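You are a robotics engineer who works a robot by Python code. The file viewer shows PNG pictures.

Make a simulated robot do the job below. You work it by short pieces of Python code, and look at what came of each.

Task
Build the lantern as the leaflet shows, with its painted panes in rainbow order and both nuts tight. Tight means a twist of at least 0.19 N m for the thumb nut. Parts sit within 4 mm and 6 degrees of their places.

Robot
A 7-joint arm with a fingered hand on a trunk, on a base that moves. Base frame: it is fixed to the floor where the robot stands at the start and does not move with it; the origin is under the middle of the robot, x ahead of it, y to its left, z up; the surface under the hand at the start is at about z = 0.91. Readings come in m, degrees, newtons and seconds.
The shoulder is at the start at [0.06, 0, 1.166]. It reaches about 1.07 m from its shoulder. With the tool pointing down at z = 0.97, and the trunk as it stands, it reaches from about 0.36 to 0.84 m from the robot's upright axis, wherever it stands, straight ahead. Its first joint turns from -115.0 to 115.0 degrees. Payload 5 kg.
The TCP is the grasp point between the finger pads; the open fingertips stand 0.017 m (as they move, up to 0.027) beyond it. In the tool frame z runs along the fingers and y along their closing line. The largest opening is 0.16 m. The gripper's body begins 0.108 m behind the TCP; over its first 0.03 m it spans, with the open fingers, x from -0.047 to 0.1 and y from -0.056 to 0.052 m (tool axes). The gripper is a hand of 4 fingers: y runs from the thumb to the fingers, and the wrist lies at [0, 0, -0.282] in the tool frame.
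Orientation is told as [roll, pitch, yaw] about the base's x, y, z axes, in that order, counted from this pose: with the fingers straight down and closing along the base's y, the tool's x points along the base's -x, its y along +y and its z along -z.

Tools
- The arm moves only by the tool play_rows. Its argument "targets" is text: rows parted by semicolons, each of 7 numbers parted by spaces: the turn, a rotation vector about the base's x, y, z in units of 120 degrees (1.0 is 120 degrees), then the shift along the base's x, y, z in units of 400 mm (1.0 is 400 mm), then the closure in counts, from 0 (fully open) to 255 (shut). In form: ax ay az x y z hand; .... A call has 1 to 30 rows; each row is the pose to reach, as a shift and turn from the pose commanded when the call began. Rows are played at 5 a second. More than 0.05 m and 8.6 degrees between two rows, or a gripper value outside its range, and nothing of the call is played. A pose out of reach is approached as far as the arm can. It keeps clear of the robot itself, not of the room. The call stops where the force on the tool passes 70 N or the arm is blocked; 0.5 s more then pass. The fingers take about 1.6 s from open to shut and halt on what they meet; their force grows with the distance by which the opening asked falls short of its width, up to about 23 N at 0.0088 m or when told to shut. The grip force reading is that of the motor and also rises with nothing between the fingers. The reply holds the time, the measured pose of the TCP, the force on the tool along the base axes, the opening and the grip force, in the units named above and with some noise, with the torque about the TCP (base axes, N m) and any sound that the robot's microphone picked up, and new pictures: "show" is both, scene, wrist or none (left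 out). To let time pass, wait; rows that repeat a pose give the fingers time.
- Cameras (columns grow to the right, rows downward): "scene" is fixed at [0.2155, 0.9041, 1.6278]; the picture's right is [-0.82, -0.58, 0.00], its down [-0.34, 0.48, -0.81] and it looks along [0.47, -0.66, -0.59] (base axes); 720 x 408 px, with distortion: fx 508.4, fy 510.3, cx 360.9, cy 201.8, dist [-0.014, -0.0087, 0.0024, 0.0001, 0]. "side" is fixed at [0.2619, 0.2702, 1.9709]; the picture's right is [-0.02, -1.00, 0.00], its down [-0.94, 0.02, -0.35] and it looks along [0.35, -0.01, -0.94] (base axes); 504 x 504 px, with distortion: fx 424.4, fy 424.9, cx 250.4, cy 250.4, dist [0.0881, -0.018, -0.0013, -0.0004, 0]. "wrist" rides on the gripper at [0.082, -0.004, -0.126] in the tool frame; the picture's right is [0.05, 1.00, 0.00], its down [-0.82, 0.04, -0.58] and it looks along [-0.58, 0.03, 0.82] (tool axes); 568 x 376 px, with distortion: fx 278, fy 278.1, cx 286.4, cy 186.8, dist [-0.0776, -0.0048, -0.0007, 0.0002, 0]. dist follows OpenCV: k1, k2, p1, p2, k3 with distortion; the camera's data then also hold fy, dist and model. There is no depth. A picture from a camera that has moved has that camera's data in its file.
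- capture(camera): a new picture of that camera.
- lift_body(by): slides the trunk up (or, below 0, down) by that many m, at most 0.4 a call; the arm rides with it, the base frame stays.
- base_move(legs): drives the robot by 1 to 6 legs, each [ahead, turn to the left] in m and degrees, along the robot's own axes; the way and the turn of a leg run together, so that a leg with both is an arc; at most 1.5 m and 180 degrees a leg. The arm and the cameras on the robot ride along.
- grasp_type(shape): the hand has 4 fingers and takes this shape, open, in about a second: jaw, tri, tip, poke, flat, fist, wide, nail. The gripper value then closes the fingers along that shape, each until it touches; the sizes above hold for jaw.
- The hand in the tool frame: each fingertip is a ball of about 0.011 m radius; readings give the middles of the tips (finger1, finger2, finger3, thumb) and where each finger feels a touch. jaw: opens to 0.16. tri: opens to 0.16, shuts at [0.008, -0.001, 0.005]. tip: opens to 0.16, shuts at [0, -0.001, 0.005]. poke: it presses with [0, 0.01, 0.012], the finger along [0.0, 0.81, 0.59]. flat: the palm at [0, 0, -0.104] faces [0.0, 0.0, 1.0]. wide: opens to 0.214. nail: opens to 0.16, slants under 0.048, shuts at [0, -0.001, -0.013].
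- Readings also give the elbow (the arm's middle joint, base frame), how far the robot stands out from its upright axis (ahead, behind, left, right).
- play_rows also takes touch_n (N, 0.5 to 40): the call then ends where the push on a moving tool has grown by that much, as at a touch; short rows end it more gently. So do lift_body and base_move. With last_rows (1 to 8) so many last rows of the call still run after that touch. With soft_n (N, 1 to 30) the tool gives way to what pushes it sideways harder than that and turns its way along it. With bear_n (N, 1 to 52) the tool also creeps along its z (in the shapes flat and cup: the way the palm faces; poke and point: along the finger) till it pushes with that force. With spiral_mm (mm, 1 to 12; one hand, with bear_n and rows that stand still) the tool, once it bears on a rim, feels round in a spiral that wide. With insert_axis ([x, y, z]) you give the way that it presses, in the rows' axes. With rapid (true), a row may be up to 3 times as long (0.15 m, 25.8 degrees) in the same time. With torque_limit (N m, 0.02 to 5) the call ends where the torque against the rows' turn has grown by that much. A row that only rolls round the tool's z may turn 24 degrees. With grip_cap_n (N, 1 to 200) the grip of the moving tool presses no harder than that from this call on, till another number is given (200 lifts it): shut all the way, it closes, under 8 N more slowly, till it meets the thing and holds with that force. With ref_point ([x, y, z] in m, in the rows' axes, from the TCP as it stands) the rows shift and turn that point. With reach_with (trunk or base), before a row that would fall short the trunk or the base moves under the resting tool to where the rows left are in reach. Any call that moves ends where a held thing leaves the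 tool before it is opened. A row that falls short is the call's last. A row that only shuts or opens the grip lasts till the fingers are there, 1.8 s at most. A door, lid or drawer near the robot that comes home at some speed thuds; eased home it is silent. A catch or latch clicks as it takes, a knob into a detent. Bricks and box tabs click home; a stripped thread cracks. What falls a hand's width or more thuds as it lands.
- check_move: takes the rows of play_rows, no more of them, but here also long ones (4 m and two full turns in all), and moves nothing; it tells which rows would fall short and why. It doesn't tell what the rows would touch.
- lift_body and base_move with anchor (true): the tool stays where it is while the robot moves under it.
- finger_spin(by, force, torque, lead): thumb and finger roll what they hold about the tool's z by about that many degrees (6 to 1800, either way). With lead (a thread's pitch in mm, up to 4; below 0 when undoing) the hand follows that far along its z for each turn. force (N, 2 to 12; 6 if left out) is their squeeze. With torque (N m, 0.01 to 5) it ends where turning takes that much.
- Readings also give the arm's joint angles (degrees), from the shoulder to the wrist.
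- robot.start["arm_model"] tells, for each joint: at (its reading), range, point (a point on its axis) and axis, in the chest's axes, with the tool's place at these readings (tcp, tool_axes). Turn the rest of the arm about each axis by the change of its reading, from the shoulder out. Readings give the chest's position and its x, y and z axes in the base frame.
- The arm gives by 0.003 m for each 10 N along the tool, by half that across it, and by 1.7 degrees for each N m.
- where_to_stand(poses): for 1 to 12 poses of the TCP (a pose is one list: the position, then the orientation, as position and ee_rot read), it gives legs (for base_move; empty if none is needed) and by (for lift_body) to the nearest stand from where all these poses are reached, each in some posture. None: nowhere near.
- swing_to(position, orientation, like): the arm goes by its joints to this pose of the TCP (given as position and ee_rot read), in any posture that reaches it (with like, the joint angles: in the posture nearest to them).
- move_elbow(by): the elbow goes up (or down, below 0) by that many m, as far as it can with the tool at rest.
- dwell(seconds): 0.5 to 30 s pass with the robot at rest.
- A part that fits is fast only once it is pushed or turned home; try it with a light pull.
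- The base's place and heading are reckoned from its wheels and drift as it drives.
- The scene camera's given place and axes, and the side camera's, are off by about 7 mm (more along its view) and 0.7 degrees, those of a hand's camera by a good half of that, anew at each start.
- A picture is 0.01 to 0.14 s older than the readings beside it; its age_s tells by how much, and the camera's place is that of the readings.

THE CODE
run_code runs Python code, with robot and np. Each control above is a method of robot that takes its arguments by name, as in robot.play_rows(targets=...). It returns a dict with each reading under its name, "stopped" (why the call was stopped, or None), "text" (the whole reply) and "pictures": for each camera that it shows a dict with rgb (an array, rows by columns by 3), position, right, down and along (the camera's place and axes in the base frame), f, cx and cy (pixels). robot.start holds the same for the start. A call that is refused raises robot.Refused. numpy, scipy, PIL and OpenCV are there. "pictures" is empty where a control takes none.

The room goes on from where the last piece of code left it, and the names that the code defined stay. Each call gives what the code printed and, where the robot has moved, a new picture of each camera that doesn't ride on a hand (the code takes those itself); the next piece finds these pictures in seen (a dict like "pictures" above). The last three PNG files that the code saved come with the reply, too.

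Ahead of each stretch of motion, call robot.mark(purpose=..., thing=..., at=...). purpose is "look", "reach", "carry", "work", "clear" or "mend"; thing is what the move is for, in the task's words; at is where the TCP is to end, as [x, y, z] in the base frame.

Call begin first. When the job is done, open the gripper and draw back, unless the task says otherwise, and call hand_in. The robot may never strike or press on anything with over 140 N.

Request:
begin()

```text
The code runs in /workdir/runs/start0.
time: 0.0
position: [0.4516, -0.2129, 1.1497]
ee_rot: [0.0, -0.1, -0.1]
force: [0.8, -0.4, 0.0]
torque: [0.0, 0.01, -0.04]
grip_width: 0.16
finger_force: 0.1
shape: jaw
fingertips: [[0.0306, 0.0902, 0.0066], [0.0004, 0.09, 0.007], [-0.0306, 0.0901, 0.0068], [0.0002, -0.0923, 0.0044]]
joint angles: [39.5, 4.4, 11.5, 108.8, -23.4, 79.1, -140.1]
elbow: [0.1183, -0.0361, 1.549]
trunk travel left (down, up): [-0.775, 0.215]
robot x, y, heading: [0.0007, 0.0002, -0.0]
stands out: [0.518, 0.302, 0.345, 0.345]
chest position: [0.0, -0.0003, 1.1653]
chest axes: [[1.0, 0.0, 0.0], [0.0, 1.0, 0.0], [0.0, 0.0, 1.0]]
at 0 s; pictures: scene, side
```

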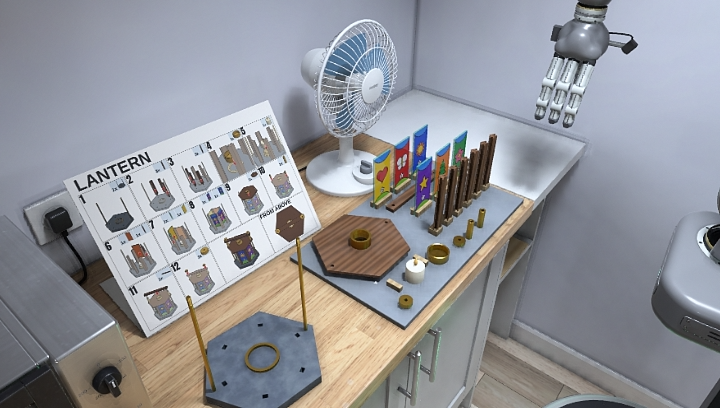

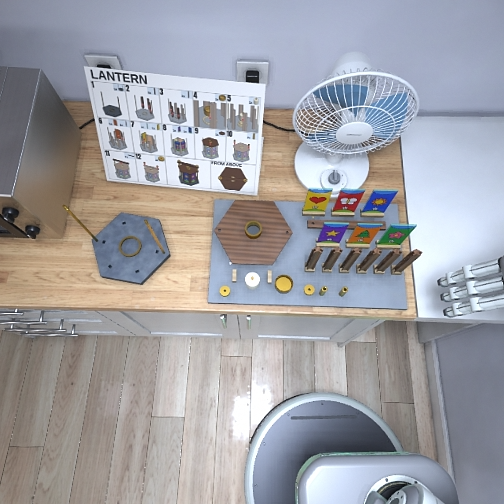

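```python
import numpy as np, cv2
from PIL import Image
print(robot.start.keys())
for k,v in robot.start.items():
    if k not in ('pictures','text'): print(k, v)
for k,p in robot.start['pictures'].items():
    print(k, {a:(b if a!='rgb' else b.shape) for a,b in p.items()})
def save(img,name,box=None,s=1):
    im=Image.fromarray(np.asarray(img).astype(np.uint8))
    if box: im=im.crop(box)
    if s!=1: im=im.resize((int(im.width*s),int(im.height*s)),Image.LANCZOS)
    im.save(name)
P=robot.start['pictures']
save(P['scene']['rgb'],'a.png',(55,90,335,345),5)
save(P['side']['rgb'],'b.png',(75,55,275,205),7)
save(P['side']['rgb'],'c.png',(200,180,430,320),6)
print([m for m in dir(robot) if not m.startswith('_')])
```

```text
dict_keys(['stopped', 'text', 'time', 'position', 'ee_rot', 'force', 'torque', 'grip_width', 'finger_force', 'shape', 'fingertips', 'joint angles', 'elbow', 'trunk travel left (down, up)', 'robot x, y, heading', 'stands out', 'chest position', 'chest axes', 'pictures', 'arm_model'])
stopped None
time 0.0
position [0.4516, -0.2129, 1.1497]
ee_rot [0.0, -0.1, -0.1]
force [0.8, -0.4, 0.0]
torque [0.0, 0.01, -0.04]
grip_width 0.16
finger_force 0.1
shape jaw
fingertips [[0.0306, 0.0902, 0.0066], [0.0004, 0.09, 0.007], [-0.0306, 0.0901, 0.0068], [0.0002, -0.0923, 0.0044]]
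joint angles [39.5, 4.4, 11.5, 108.8, -23.4, 79.1, -140.1]
elbow [0.1183, -0.0361, 1.549]
trunk travel left (down, up) [-0.775, 0.215]
robot x, y, heading [0.0007, 0.0002, -0.0]
stands out [0.518, 0.302, 0.345, 0.345]
chest position [0.0, -0.0003, 1.1653]
chest axes [[1.0, 0.0, 0.0], [0.0, 1.0, 0.0], [0.0, 0.0, 1.0]]
arm_model {'at': [39.51, 4.41, 11.5, 108.77, -23.39, 79.07, -140.1], 'range': [[-112.0, 112.0], [-18.0, 155.0], [-147.0, 147.0], [2.0, 147.0], [-164.0, 164.0], [-164.0, 164.0], [-172.0, 172.0]], 'point': [[0.06, 0.0, -0.0999], [0.06, 0.0, 0.0001], [0.0668, -0.0057, 0.1158], [0.1177, -0.0374, 0.3828], [0.2336, -0.0989, 0.3699], [0.4514, -0.2131, 0.265], [0.4514, -0.2131, 0.195]], 'axis': [[0.0, 0.0, -1.0], [0.6362, 0.7715, 0.0], [0.0593, -0.0489, 0.997], [0.4701, 0.8825, 0.0153], [0.8147, -0.4272, -0.3922], [0.6643, 0.5554, -0.5002], [0.0001, -0.0001, -1.0]], 'slides': [False, False, False, False, False, False, False], 'tcp': [0.4514, -0.2132, -0.0167], 'tool_axes': [[-1.0, 0.0, -0.0001], [0.0, 1.0, -0.0001], [0.0001, -0.0001, -1.0]]}
scene {'position': array([0.2155, 0.9041, 1.6278]), 'right': array([-0.8159, -0.5782,  0.    ]), 'down': array([-0.3409,  0.4811, -0.8077]), 'along': array([ 0.467 , -0.659 , -0.5896]), 'f': 508.4, 'cx': 360.9, 'cy': 201.8, 'fy': 510.3, 'dist': array([-0.014 , -0.0087,  0.0024,  0.0001,  0.    ]), 'model': 'radial', 'age_s': 0.024, 'rgb': (408, 720, 3)}
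wrist {'position': array([ 0.3696, -0.2164,  1.2767]), 'right': array([-0.0521,  0.9987,  0.0015]), 'down': array([0.8154, 0.0417, 0.5775]), 'along': array([ 0.5766,  0.0313, -0.8164]), 'f': 278.0, 'cx': 286.4, 'cy': 186.8, 'fy': 278.1, 'dist': array([-0.0776, -0.0048, -0.0007,  0.0002,  0.    ]), 'model': 'radial', 'age_s': 0.044, 'rgb': (376, 568, 3)}
side {'position': array([0.2619, 0.2702, 1.9709]), 'right': array([-0.0245, -0.9997,  0.    ]), 'down': array([-0.9379,  0.023 , -0.3462]), 'along': array([ 0.3461, -0.0085, -0.9382]), 'f': 424.4, 'cx': 250.4, 'cy': 250.4, 'fy': 424.9, 'dist': array([ 0.0881, -0.018 , -0.0013, -0.0004,  0.    ]), 'model': 'radial', 'age_s': 0.04, 'rgb': (504, 504, 3)}
['Refused', 'start']
at 0 s; pictures: a.png, b.png, c.png
```

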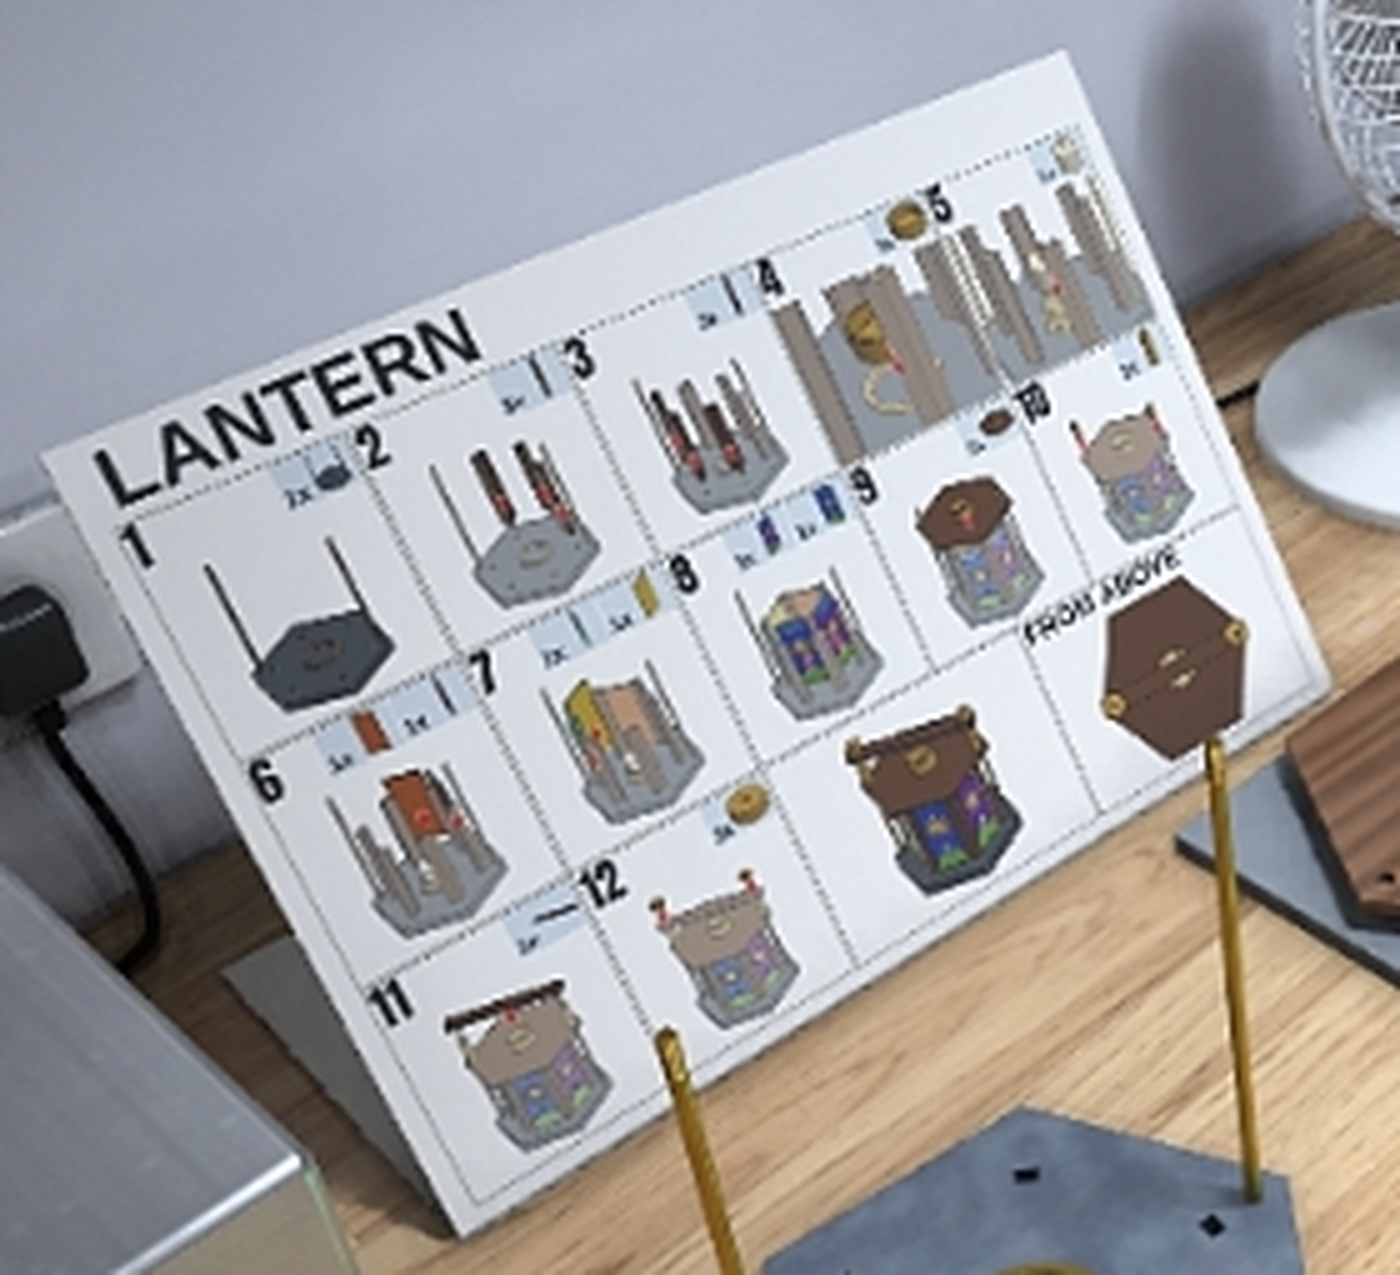

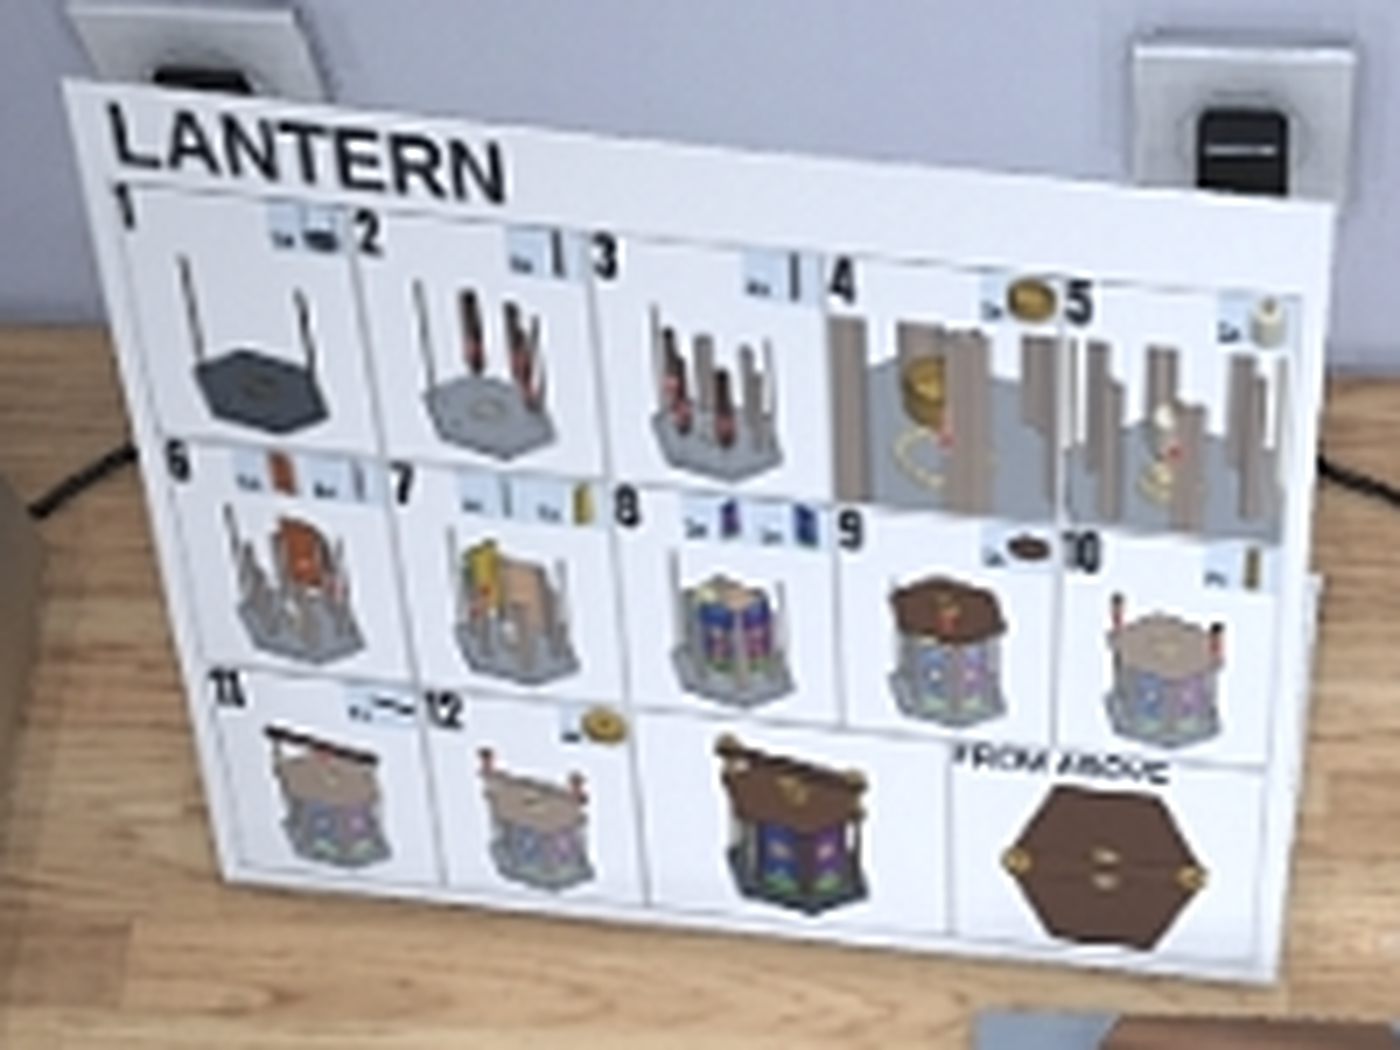

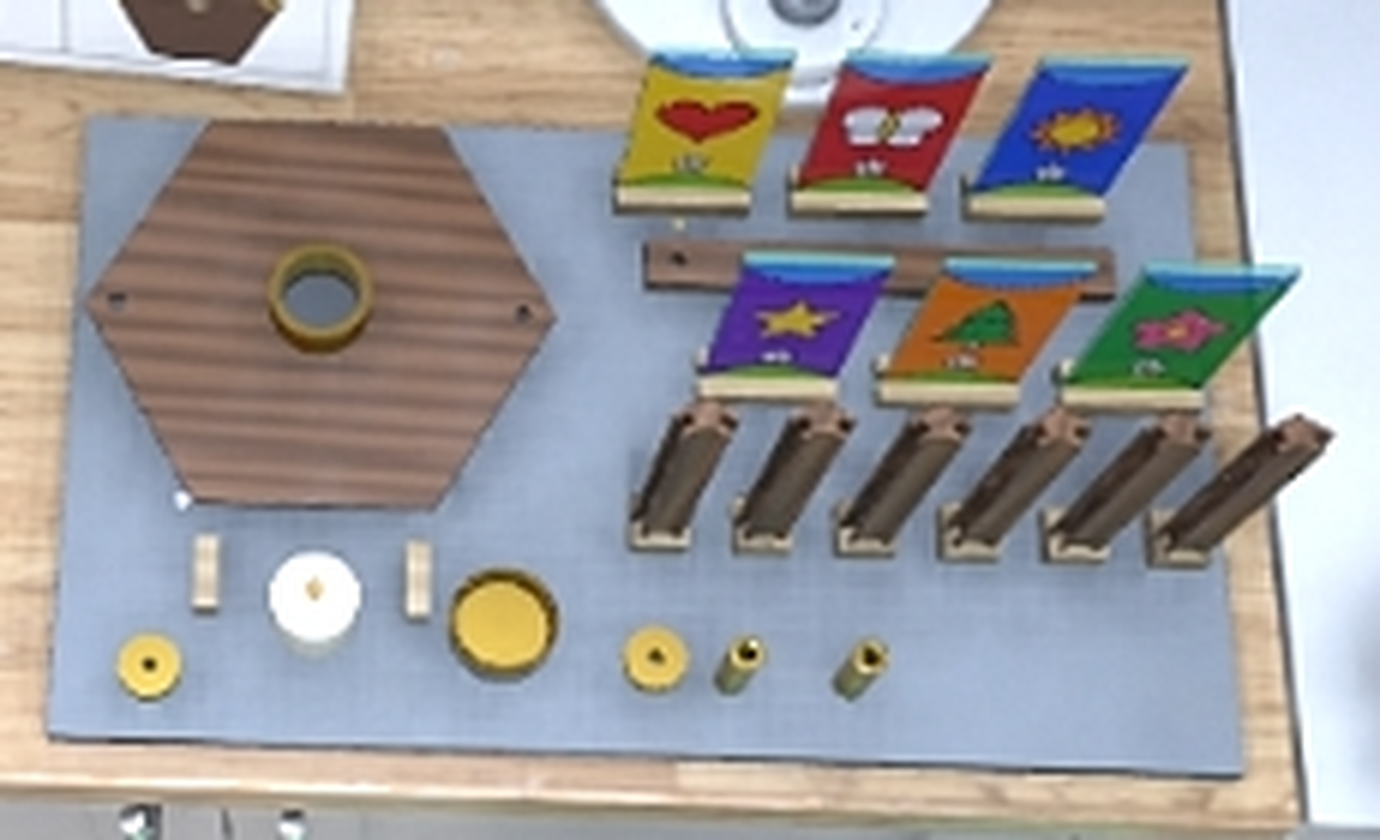

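```python
import time
def cap(cam,n=1):
    ps=[]
    for i in range(n):
        r=robot.capture(camera=cam)
        ps.append(r['pictures'][cam])
    p=dict(ps[-1]); p['rgb']=np.mean([q['rgb'].astype(float) for q in ps],0)
    return p
t=time.time()
r=robot.capture(camera='wrist'); print(r.keys()); print(r['text'])
S0=cap('scene',8); D0=cap('side',8); W0=cap('wrist',4)
print(time.time()-t)
save(W0['rgb'],'a.png',None,2.5)
save(S0['rgb'],'b.png',(285,110,535,335),6)
save(S0['rgb'],'c.png',(170,225,340,408),7)
```

```text
dict_keys(['stopped', 'text', 'taken', 'pictures'])
taken
14.219497680664062
at 0 s; pictures: a.png, b.png, c.png
```

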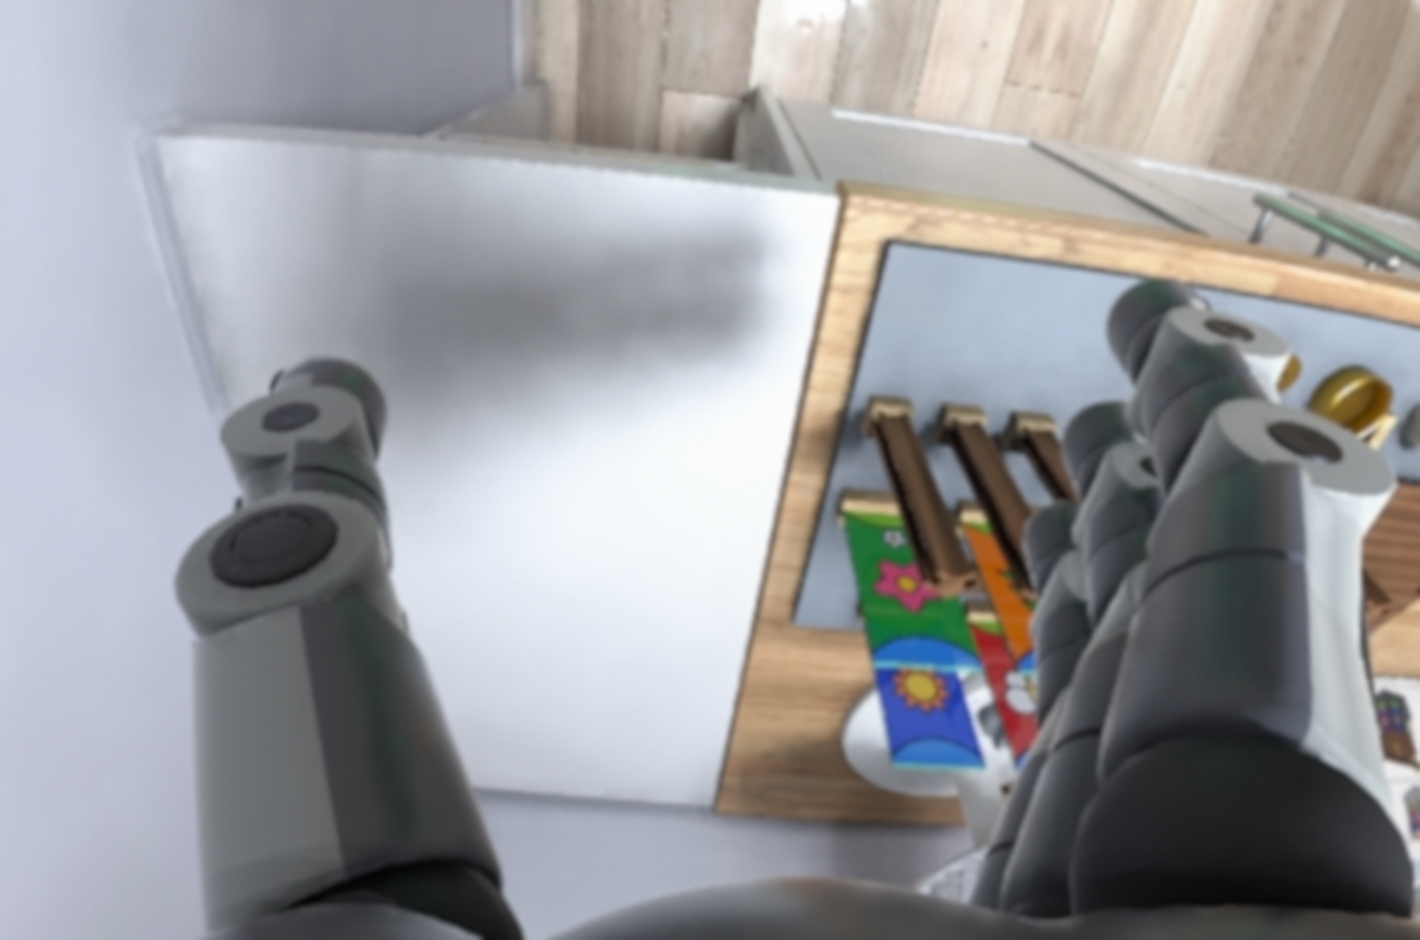

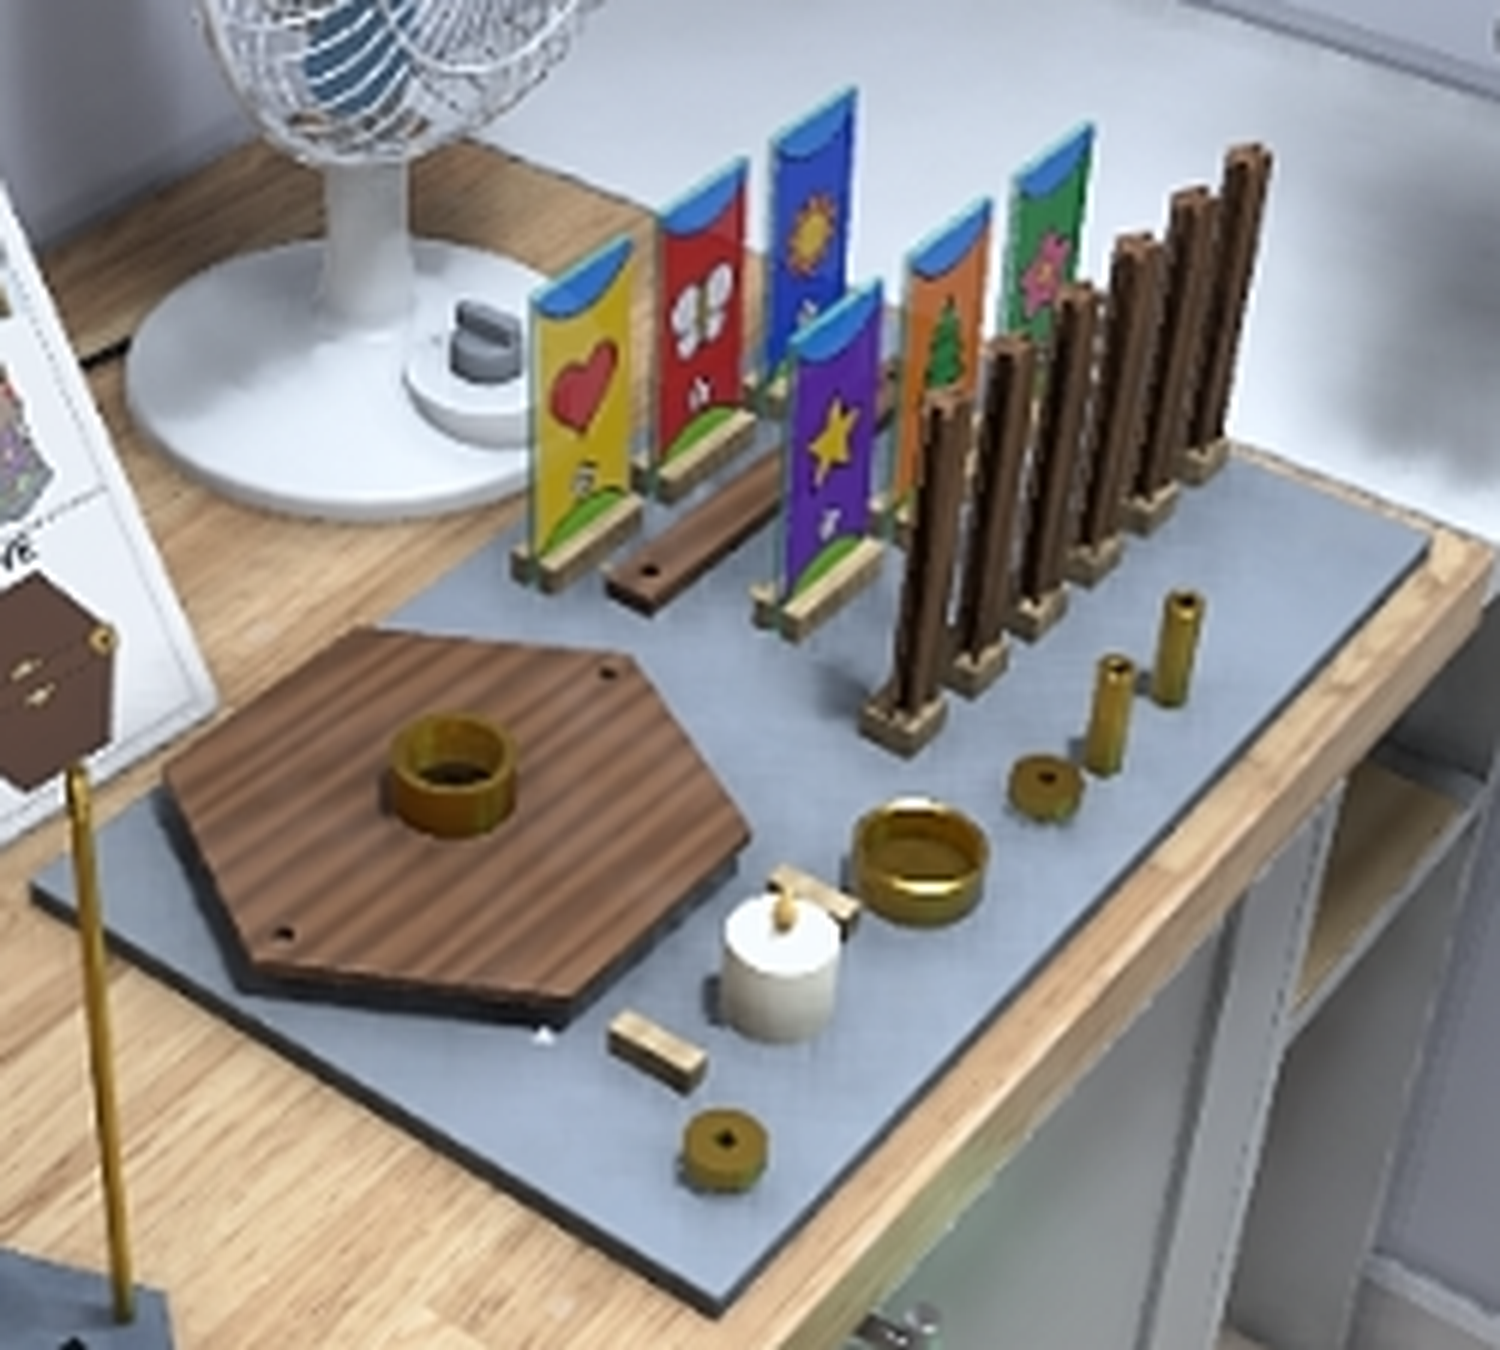

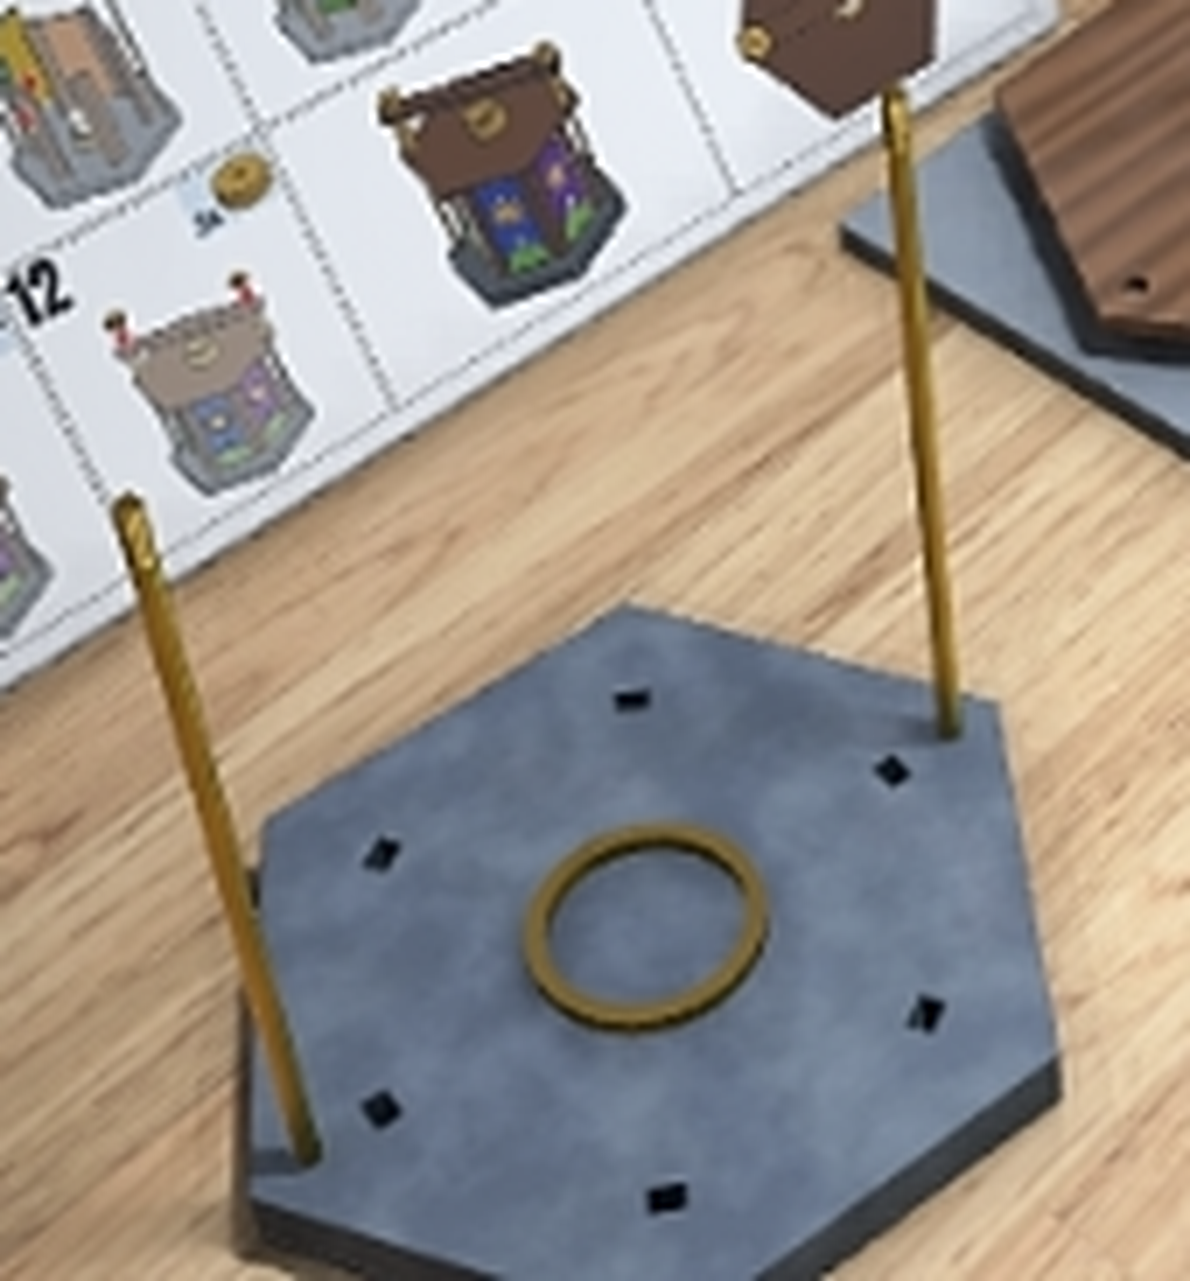

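```python
def rect(img,quad,W,H):
    M=cv2.getPerspectiveTransform(np.float32(quad),np.float32([[0,0],[W,0],[W,H],[0,H]]))
    return cv2.warpPerspective(np.float32(img),M,(W,H),flags=cv2.INTER_CUBIC).clip(0,255)
def z2p(u,v,box,s): return (box[0]+(u+0.5)/s-0.5, box[1]+(v+0.5)/s-0.5)
q=[z2p(u,v,(55,90),5) for u,v in [(40,455),(1063,50),(1337,688),(462,1238)]]
L=rect(S0['rgb'],q,1800,1260)
save(L,'a.png')
save(D0['rgb'],'b.png',(55,195,185,295),10)
```

```text
at 0 s; pictures: a.png, b.png
```

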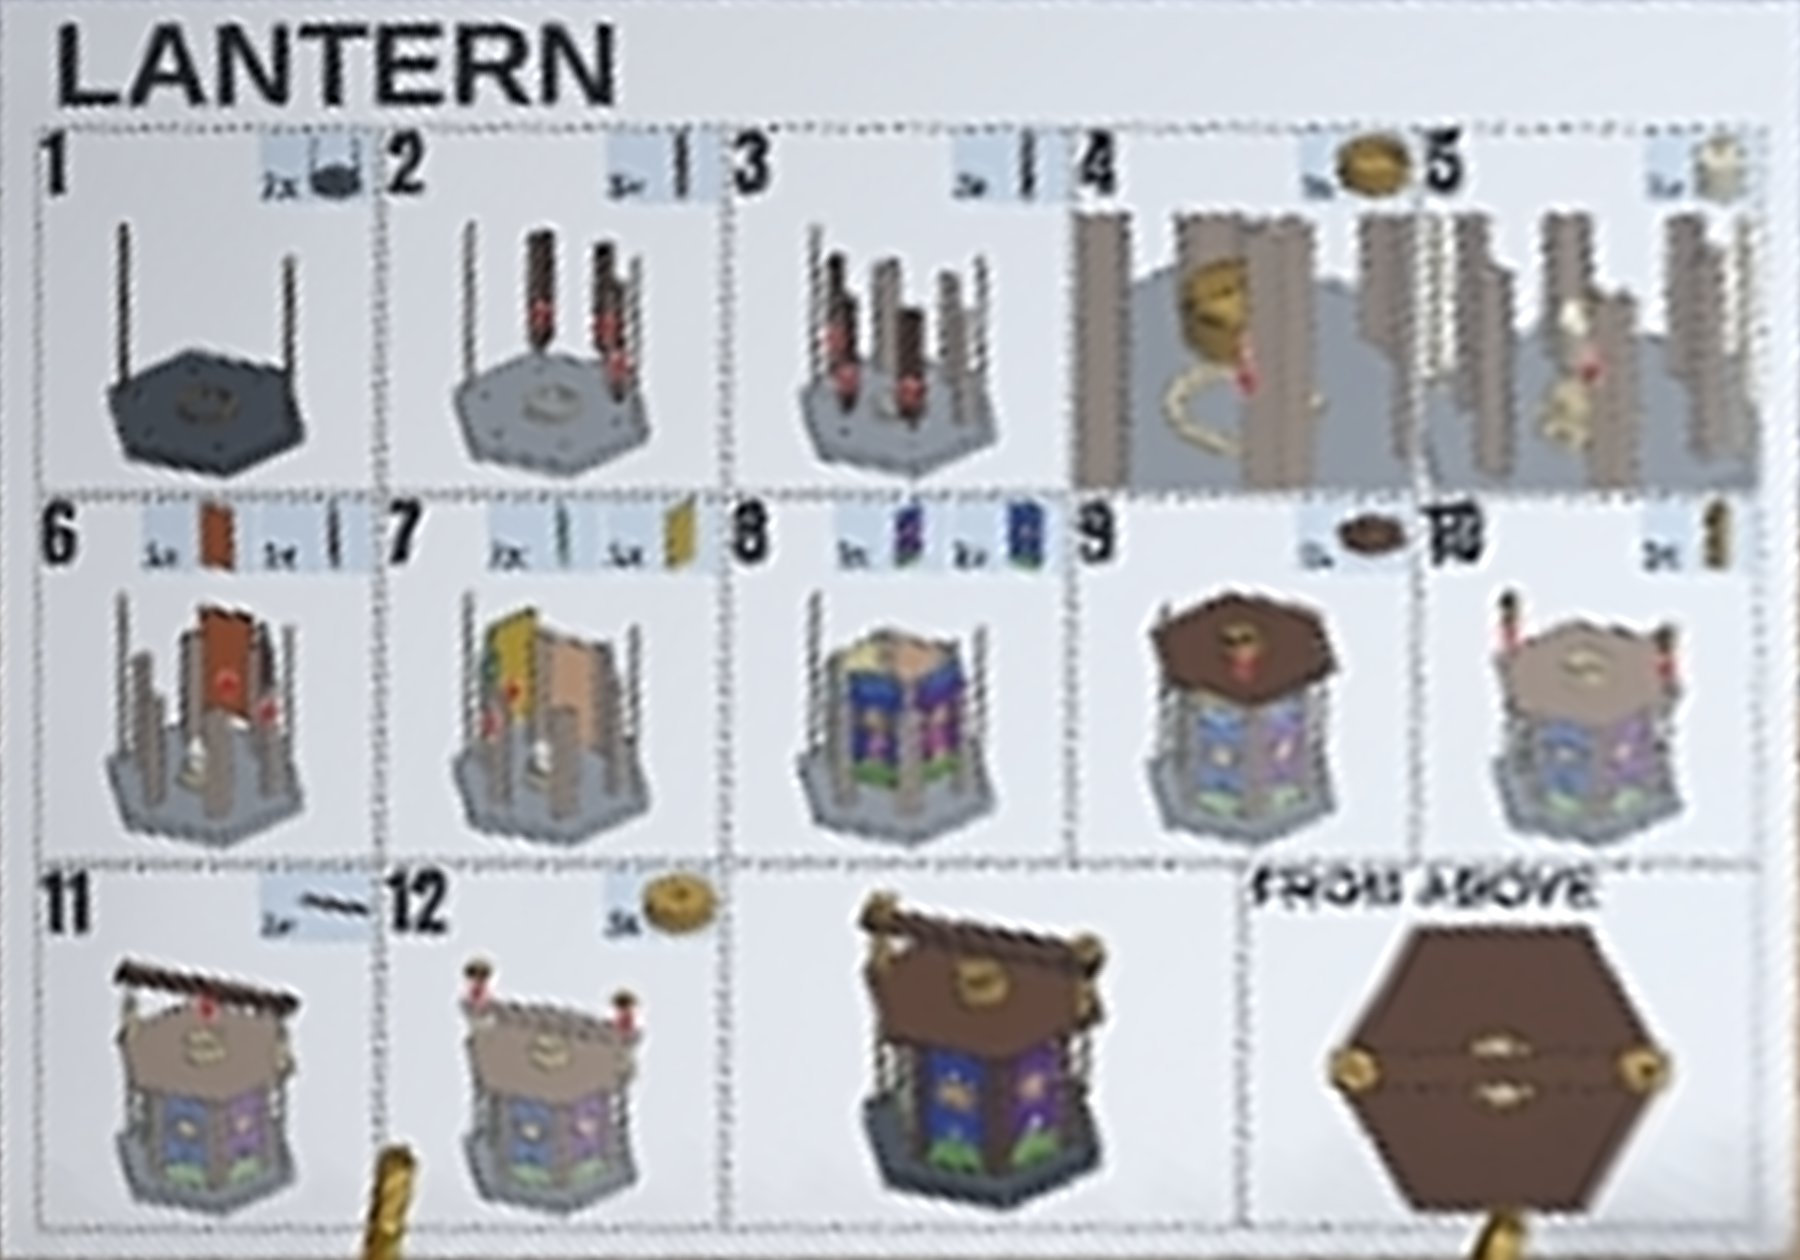

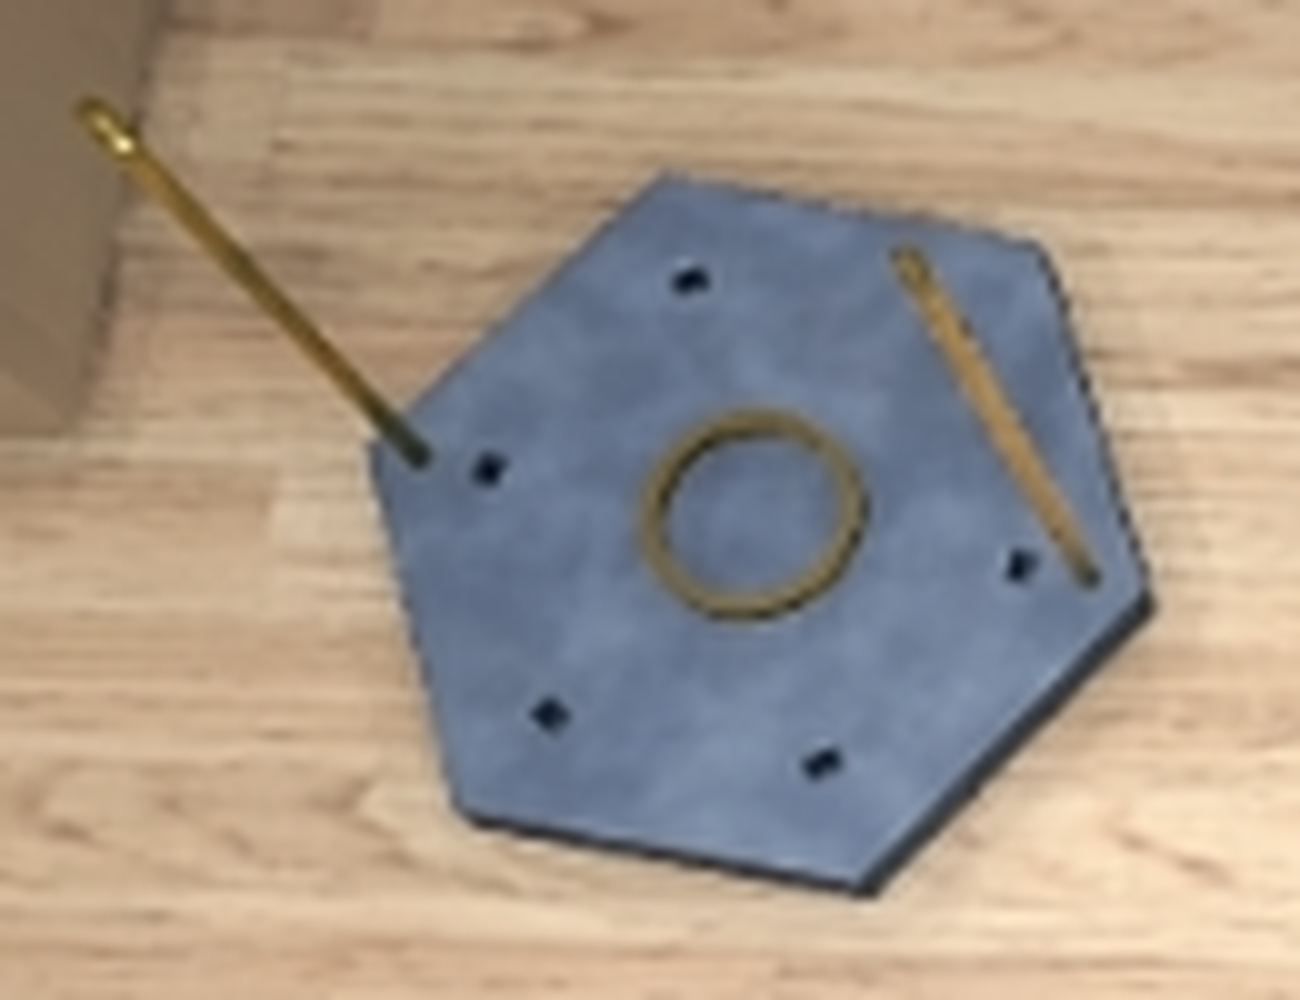

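```python
from scipy.spatial.transform import Rotation as Rot
from scipy.optimize import least_squares
np.set_printoptions(precision=4,suppress=True,linewidth=160)
def camR(p):
    R=np.array([p['right'],p['down'],p['along']],float).T
    U,_,Vt=np.linalg.svd(R); return U@Vt
def mk(p): return dict(R=camR(p),t=np.array(p['position'],float),f=p['f'],fy=p['fy'],cx=p['cx'],cy=p['cy'],dist=np.array(p['dist'],float))
def proj(c,X):
    X=np.asarray(X,float); Y=(X-c['t'])@c['R']
    x=Y[...,0]/Y[...,2]; y=Y[...,1]/Y[...,2]
    k1,k2,p1,p2,k3=c['dist']; r2=x*x+y*y; d=1+k1*r2+k2*r2*r2+k3*r2**3
    xd=x*d+2*p1*x*y+p2*(r2+2*x*x); yd=y*d+p1*(r2+2*y*y)+2*p2*x*y
    return np.stack([c['f']*xd+c['cx'],c['fy']*yd+c['cy']],-1)
def ray(c,uv):
    uv=np.asarray(uv,float); xd=(uv[...,0]-c['cx'])/c['f']; yd=(uv[...,1]-c['cy'])/c['fy']
    k1,k2,p1,p2,k3=c['dist']; x=xd.copy(); y=yd.copy()
    for i in range(20):
        r2=x*x+y*y; d=1+k1*r2+k2*r2*r2+k3*r2**3
        x=(xd-2*p1*x*y-p2*(r2+2*x*x))/d; y=(yd-p1*(r2+2*y*y)-2*p2*x*y)/d
    v=np.stack([x,y,np.ones_like(x)],-1)@c['R'].T
    return v/np.linalg.norm(v,axis=-1,keepdims=True)
def onz(c,uv,z):
    d=ray(c,uv); return c['t']+d*((z-c['t'][2])/d[...,2])[...,None]
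def tri(obs):
    A=np.zeros((3,3)); b=np.zeros(3)
    for c,uv in obs:
        d=ray(c,uv); M=np.eye(3)-np.outer(d,d); A+=M; b+=M@c['t']
    X=np.linalg.solve(A,b)
    X=least_squares(lambda X:np.concatenate([proj(c,X)-uv for c,uv in obs]),X).x
    return X,np.concatenate([proj(c,X)-uv for c,uv in obs])
CS0=mk(S0); CD0=mk(D0)
sb=lambda u,v:np.array(z2p(u,v,(170,225),7)); db=lambda u,v:np.array(z2p(u,v,(55,195),10))
st=lambda u,v:np.array(z2p(u,v,(285,110),6)); dt=lambda u,v:np.array(z2p(u,v,(200,180),6))
sl=lambda u,v:np.array(z2p(u,v,(55,90),5)); dl=lambda u,v:np.array(z2p(u,v,(75,55),7))
F0={'h180':(sb(381,1110),db(488,469)),'h120':(sb(381,854),db(690,281)),'h0':(sb(892,771),db(1020,566)),'h300':(sb(927,1014),db(823,763)),'h240':(sb(667,1198),db(549,715)),
'rod180':(sb(127,500),db(88,105)),'rod0':(sb(894,97),db(905,255)),'rf180':(sb(308,1155),db(420,460)),'rf0':(sb(949,733),db(1088,578)),
'c120':(sb(267,820),db(665,172)),'c60':(sb(628,602),db(1040,243)),'c0':(sb(997,705),db(1152,590)),'c300':(sb(1058,1053),db(865,880)),
'roofhL':(st(285,933),dt(116,299)),'roofhR':(st(608,673),dt(523,312)),'chim':(st(454,752),dt(320,289)),
'nutA':(st(726,1139),dt(149,664)),'nutB':(st(1046,777),dt(656,656)),'spA':(st(1117,664),dt(747,653)),'spB':(st(1185,600),dt(870,656)),
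'cup':(st(921,846),dt(504,618)),'candle':(st(783,936),dt(314,596)),'barhL':(st(649,570),dt(678,258)),
'p0':(st(947,398),dt(710,418)),'p1':(st(1011,344),dt(828,420)),'p2':(st(1076,290),dt(944,423)),'p3':(st(1137,241),dt(1063,426)),'p4':(st(1193,195),dt(1183,429)),'p5':(st(1248,152),dt(1305,433)),
'yelL':(st(531,295),dt(652,52)),'yelR':(st(630,238),dt(795,53)),'redL':(st(657,210),dt(847,56)),'redR':(st(746,159),dt(990,58)),'bluL':(st(773,137),dt(1042,62)),'bluR':(st(855,88),dt(1188,65)),
'purL':(st(792,338),dt(745,258)),'purR':(st(882,278),dt(893,261)),'oraL':(st(908,255),dt(947,263)),'oraR':(st(990,200),dt(1096,266)),'grnL':(st(1015,175),dt(1148,268)),'grnR':(st(1092,122),dt(1300,270)),
'trayFL':(st(720,1300),dt(48,735)),'trayBL':(st(30,883),dt(87,117)),'trayFR':(st(1430,537),dt(1243,772)),
'lfTL':(sl(40,455),dl(62,80)),'lfTR':(sl(1063,50),dl(1335,205)),'lfBR':(sl(1337,688),dl(1275,980)),'lfBL':(sl(462,1238),dl(225,880))}
X0={}
for k,(a,b) in F0.items():
    X0[k],e=tri([(CS0,a),(CD0,b)]); print(k,X0[k],e.round(1))
```

```text
h180 [0.6705 0.6398 0.9291] [-1.9 -1.1  1.2  3.5]
h120 [0.7229 0.5919 0.9301] [-1.9 -1.1  1.1  3.3]
h0 [0.6401 0.5017 0.9294] [-2.2 -1.2  1.1  3.5]
h300 [0.588  0.5491 0.9279] [-2.2 -1.1  1.1  3.7]
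h240 [0.6026 0.6186 0.929 ] [-2.  -1.1  1.1  3.6]
rod180 [0.6734 0.6563 1.137 ] [-2.2 -1.4  1.5  3.8]
rod0 [0.6357 0.4832 1.1347] [-2.6 -1.5  1.4  4. ]
rf180 [0.674  0.6574 0.9301] [-1.7 -1.   1.1  3.1]
rf0 [0.6367 0.4843 0.9288] [-2.2 -1.2  1.1  3.5]
c120 [0.7543 0.6006 0.9292] [-2.1 -1.3  1.3  3.6]
c60 [0.7313 0.5005 0.9303] [-2.2 -1.3  1.2  3.5]
c0 [0.6345 0.4684 0.9254] [-2.1 -1.1  1.   3.4]
c300 [0.5584 0.5377 0.9241] [-2.1 -1.1  1.   3.6]
roofhL [0.6918 0.3392 0.9404] [-2.7 -1.5  1.2  3.9]
roofhR [0.6823 0.1616 0.9388] [-2.9 -1.5  1.1  3.8]
chim [0.6871 0.2504 0.9591] [-2.7 -1.4  1.1  3.7]
nutA [0.5297 0.3266 0.9322] [-2.6 -1.3  0.9  3.9]
nutB [0.5283 0.1145 0.9318] [-3.  -1.4  0.8  3.8]
spA [0.5205 0.0829 0.9655] [-2.9 -1.3  0.8  3.7]
spB [0.5178 0.0334 0.9648] [-3.2 -1.5  0.8  3.9]
cup [0.5444 0.1774 0.9367] [-3.  -1.4  0.9  4. ]
candle [0.5522 0.257  0.9515] [-2.7 -1.3  0.9  3.8]
barhL [0.7097 0.0909 0.9313] [-2.9 -1.5  1.   3.7]
p0 [0.5856 0.1072 1.0656] [-3.1 -1.6  1.   3.8]
p1 [0.5842 0.0629 1.0649] [-3.1 -1.5  0.9  3.7]
p2 [0.581  0.0204 1.0671] [-3.3 -1.6  0.9  3.8]
p3 [ 0.5784 -0.0234  1.0674] [-3.5 -1.7  0.9  3.9]
p4 [ 0.5765 -0.0674  1.067 ] [-3.5 -1.7  0.9  3.8]
p5 [ 0.5741 -0.1118  1.0663] [-3.6 -1.7  0.9  3.8]
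yelL [0.7489 0.1156 1.0528] [-2.7 -1.5  1.1  3.2]
yelR [0.7455 0.0576 1.0513] [-3.4 -1.9  1.3  4. ]
redL [0.7445 0.0379 1.0536] [-2.8 -1.5  1.   3.2]
redR [ 0.7414 -0.0196  1.0516] [-3.3 -1.8  1.1  3.7]
bluL [ 0.7399 -0.0395  1.0524] [-2.9 -1.6  1.   3.2]
bluR [ 0.7364 -0.0972  1.0512] [-3.3 -1.8  1.   3.5]
purL [0.6573 0.0858 1.0525] [-2.9 -1.5  1.   3.5]
purR [0.6541 0.0279 1.0507] [-3.4 -1.7  1.1  3.9]
oraL [0.6539 0.0071 1.0501] [-3.1 -1.6  1.   3.5]
oraR [ 0.6508 -0.0508  1.0485] [-3.5 -1.8  1.   3.9]
grnL [ 0.6493 -0.0696  1.051 ] [-3.2 -1.6  0.9  3.5]
grnR [ 0.6458 -0.1273  1.0508] [-3.7 -1.8  1.   3.9]
trayFL [0.5042 0.3699 0.9171] [-2.5 -1.2  0.9  3.9]
trayBL [0.7918 0.3537 0.9205] [-2.4 -1.4  1.2  3.4]
trayFR [ 0.4779 -0.1252  0.9167] [-3.5 -1.5  0.7  3.9]
lfTL [1.004  0.6296 1.1782] [-2.3 -1.8  1.9  3.4]
lfTR [0.9514 0.2157 1.1767] [-2.9 -1.9  1.5  3.3]
lfBR [0.8034 0.2358 0.9163] [-2.9 -1.7  1.3  3.9]
lfBL [0.8574 0.6505 0.9173] [-1.9 -1.2  1.3  3.2]
at 0 s; pictures: none, as the robot has not moved
```

```python
AM=robot.start['arm_model']
q0=np.radians(AM['at']); AP=np.array(AM['point']); AX=np.array(AM['axis']); AX/=np.linalg.norm(AX,axis=1,keepdims=True)
QL=np.radians(AM['range'])
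R00=np.array([[-1,0,0],[0,1,0],[0,0,-1.]])
def fk(q,full=False):
    R=np.eye(3); t=np.zeros(3); pts=[]; axs=[]
    for i in range(7):
        pts.append(R@AP[i]+t); axs.append(R@AX[i])
        Ri=Rot.from_rotvec(AX[i]*(q[i]-q0[i])).as_matrix()
        t=R@(AP[i]-Ri@AP[i])+t; R=R@Ri
    p=R@np.array(AM['tcp'])+t; Rt=R@R00
    return (p,Rt,np.array(pts),np.array(axs)) if full else (p,Rt)
def Rrpy(rpy): return Rot.from_euler('xyz',rpy,degrees=True).as_matrix()@R00
def ik_step(q,p,R,n=100):
    q=q.copy()
    for it in range(n):
        pp,RR,pts,axs=fk(q,True)
        e=np.r_[p-pp,0.3*Rot.from_matrix(R@RR.T).as_rotvec()]
        if np.linalg.norm(e)<1e-5: break
        J=np.vstack([np.cross(axs,pp-pts).T,0.3*axs.T])
        dq=J.T@np.linalg.solve(J@J.T+1e-4*np.eye(6),e)
        dq*=min(1,0.2/np.abs(dq).max())
        q=np.clip(q+dq,QL[:,0],QL[:,1])
    return q,np.linalg.norm(e)
for stand in [(0.0,0.27,1.166),(0.06,0.27,1.166),(0.06,0.27,1.30)]:
    print(stand)
    for nm,p in [('p5',(0.574,-0.11,1.06)),('blue',(0.738,-0.07,1.2)),('blue',(0.738,-0.07,1.04)),('lan120',(0.723,0.592,1.22)),('lan120',(0.723,0.592,1.06)),('rod',(0.674,0.657,1.2)),('nut',(0.53,0.327,0.925)),('sp',(0.52,0.08,1.25))]:
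        q,e=ik_step(q0,np.array(p)-np.array(stand),Rrpy([0,0,-60]))
        print('  ',nm,np.degrees(q).round(0),round(e,4))
print(robot.where_to_stand(poses=[[0.574,-0.11,1.06,0,0,0],[0.738,-0.07,1.2,0,0,0],[0.723,0.592,1.22,0,0,0],[0.674,0.657,1.2,0,0,0],[0.53,0.327,0.925,0,0,0]])['text'])
# counter edge, handles, oven, fan
for nm,a,b in [('counter corner',(535,201),(416,316)),('oven top corner front',(58,358),(48,128)),('handle',(438,329),(249,317)),('fan hub',(372,87),(356,131))]:
    print(nm,tri([(CS0,np.array(a,float)),(CD0,np.array(b,float))]))
print(onz(CD0,np.array([[0,309.],[200,310],[416,319],[60,238],[80,130]]),0.91))
save(D0['rgb'],'a.png',None,2.5)
```

```text
(0.0, 0.27, 1.166)
   p5 [ 37.  36.   1.  76. -23.  80. -89.] 0.0
   blue [ 28.  58.  16.  18. -57. 125. -97.] 0.0373
   blue [ 27.  64.   0.  30. -33. 105. -90.] 0.0
   lan120 [-26.  64.  17.   2. -74. 144. -60.] 0.025
   lan120 [-20.  57.  16.  41. -45. 101. -30.] 0.0
   rod [-29.  59.  23.  16. -69. 133. -43.] 0.0082
   nut [  5.  27.  14. 117. -22.  44. -25.] 0.0
   sp [ 32.  10.  11.  88. -33. 100. -81.] 0.0
(0.06, 0.27, 1.166)
   p5 [ 40.  29.   1.  88. -21.  74. -90.] 0.0
   blue [  29.   50.    1.   31.  -43.  122. -101.] 0.0
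   blue [ 30.  49.   2.  57. -27.  88. -84.] 0.0
   lan120 [-20.  45.  23.  39. -58. 121. -37.] 0.0
   lan120 [-17.  45.  21.  63. -41.  88. -20.] 0.0
   rod [-23.  43.  28.  47. -56. 114. -24.] 0.0
   nut [  8.  21.  17. 127. -21.  38. -22.] 0.0
   sp [ 37.   1.  11.  97. -30.  98. -85.] 0.0
(0.06, 0.27, 1.3)
   p5 [ 40.  39.  -1.  93. -14.  56. -85.] 0.0
   blue [ 30.  48.   2.  55. -29.  92. -86.] 0.0
   blue [ 29.  56.   1.  63. -20.  71. -78.] 0.0
   lan120 [-17.  44.  22.  61. -43.  92. -21.] 0.0
   lan120 [-19.  52.  15.  70. -33.  70. -13.] 0.0
   rod [-21.  44.  25.  65. -43.  88. -11.] 0.0
   nut [ -4.  39.   4. 126. -14.  18. -18.] 0.0
   sp [ 35.   6.  10. 112. -21.  73. -75.] 0.0
legs: [[0.0, 56.3], [0.2704, 0.0], [0.0, -56.3]]
by: 0.2
counter corner (array([ 0.4571, -0.1479,  0.9077]), array([-4.5442, -1.8804,  0.797 ,  5.0257]))
oven top corner front (array([0.9352, 0.7752, 0.955 ]), array([-13.4553,  -9.405 ,  11.1147,  23.7651]))
handle (array([0.4833, 0.2667, 0.8233]), array([-2.287 , -1.0191,  0.6797,  3.3501]))
fan hub (array([0.8227, 0.0196, 1.1687]), array([-3.9572, -2.3693,  1.5741,  4.1969]))
[[ 0.514   0.8821  0.91  ]
 [ 0.496   0.3918  0.91  ]
 [ 0.4617 -0.1459  0.91  ]
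 [ 0.7003  0.7637  0.91  ]
 [ 1.0378  0.7469  0.91  ]]
at 0 s; pictures: scene, side, a.png
```

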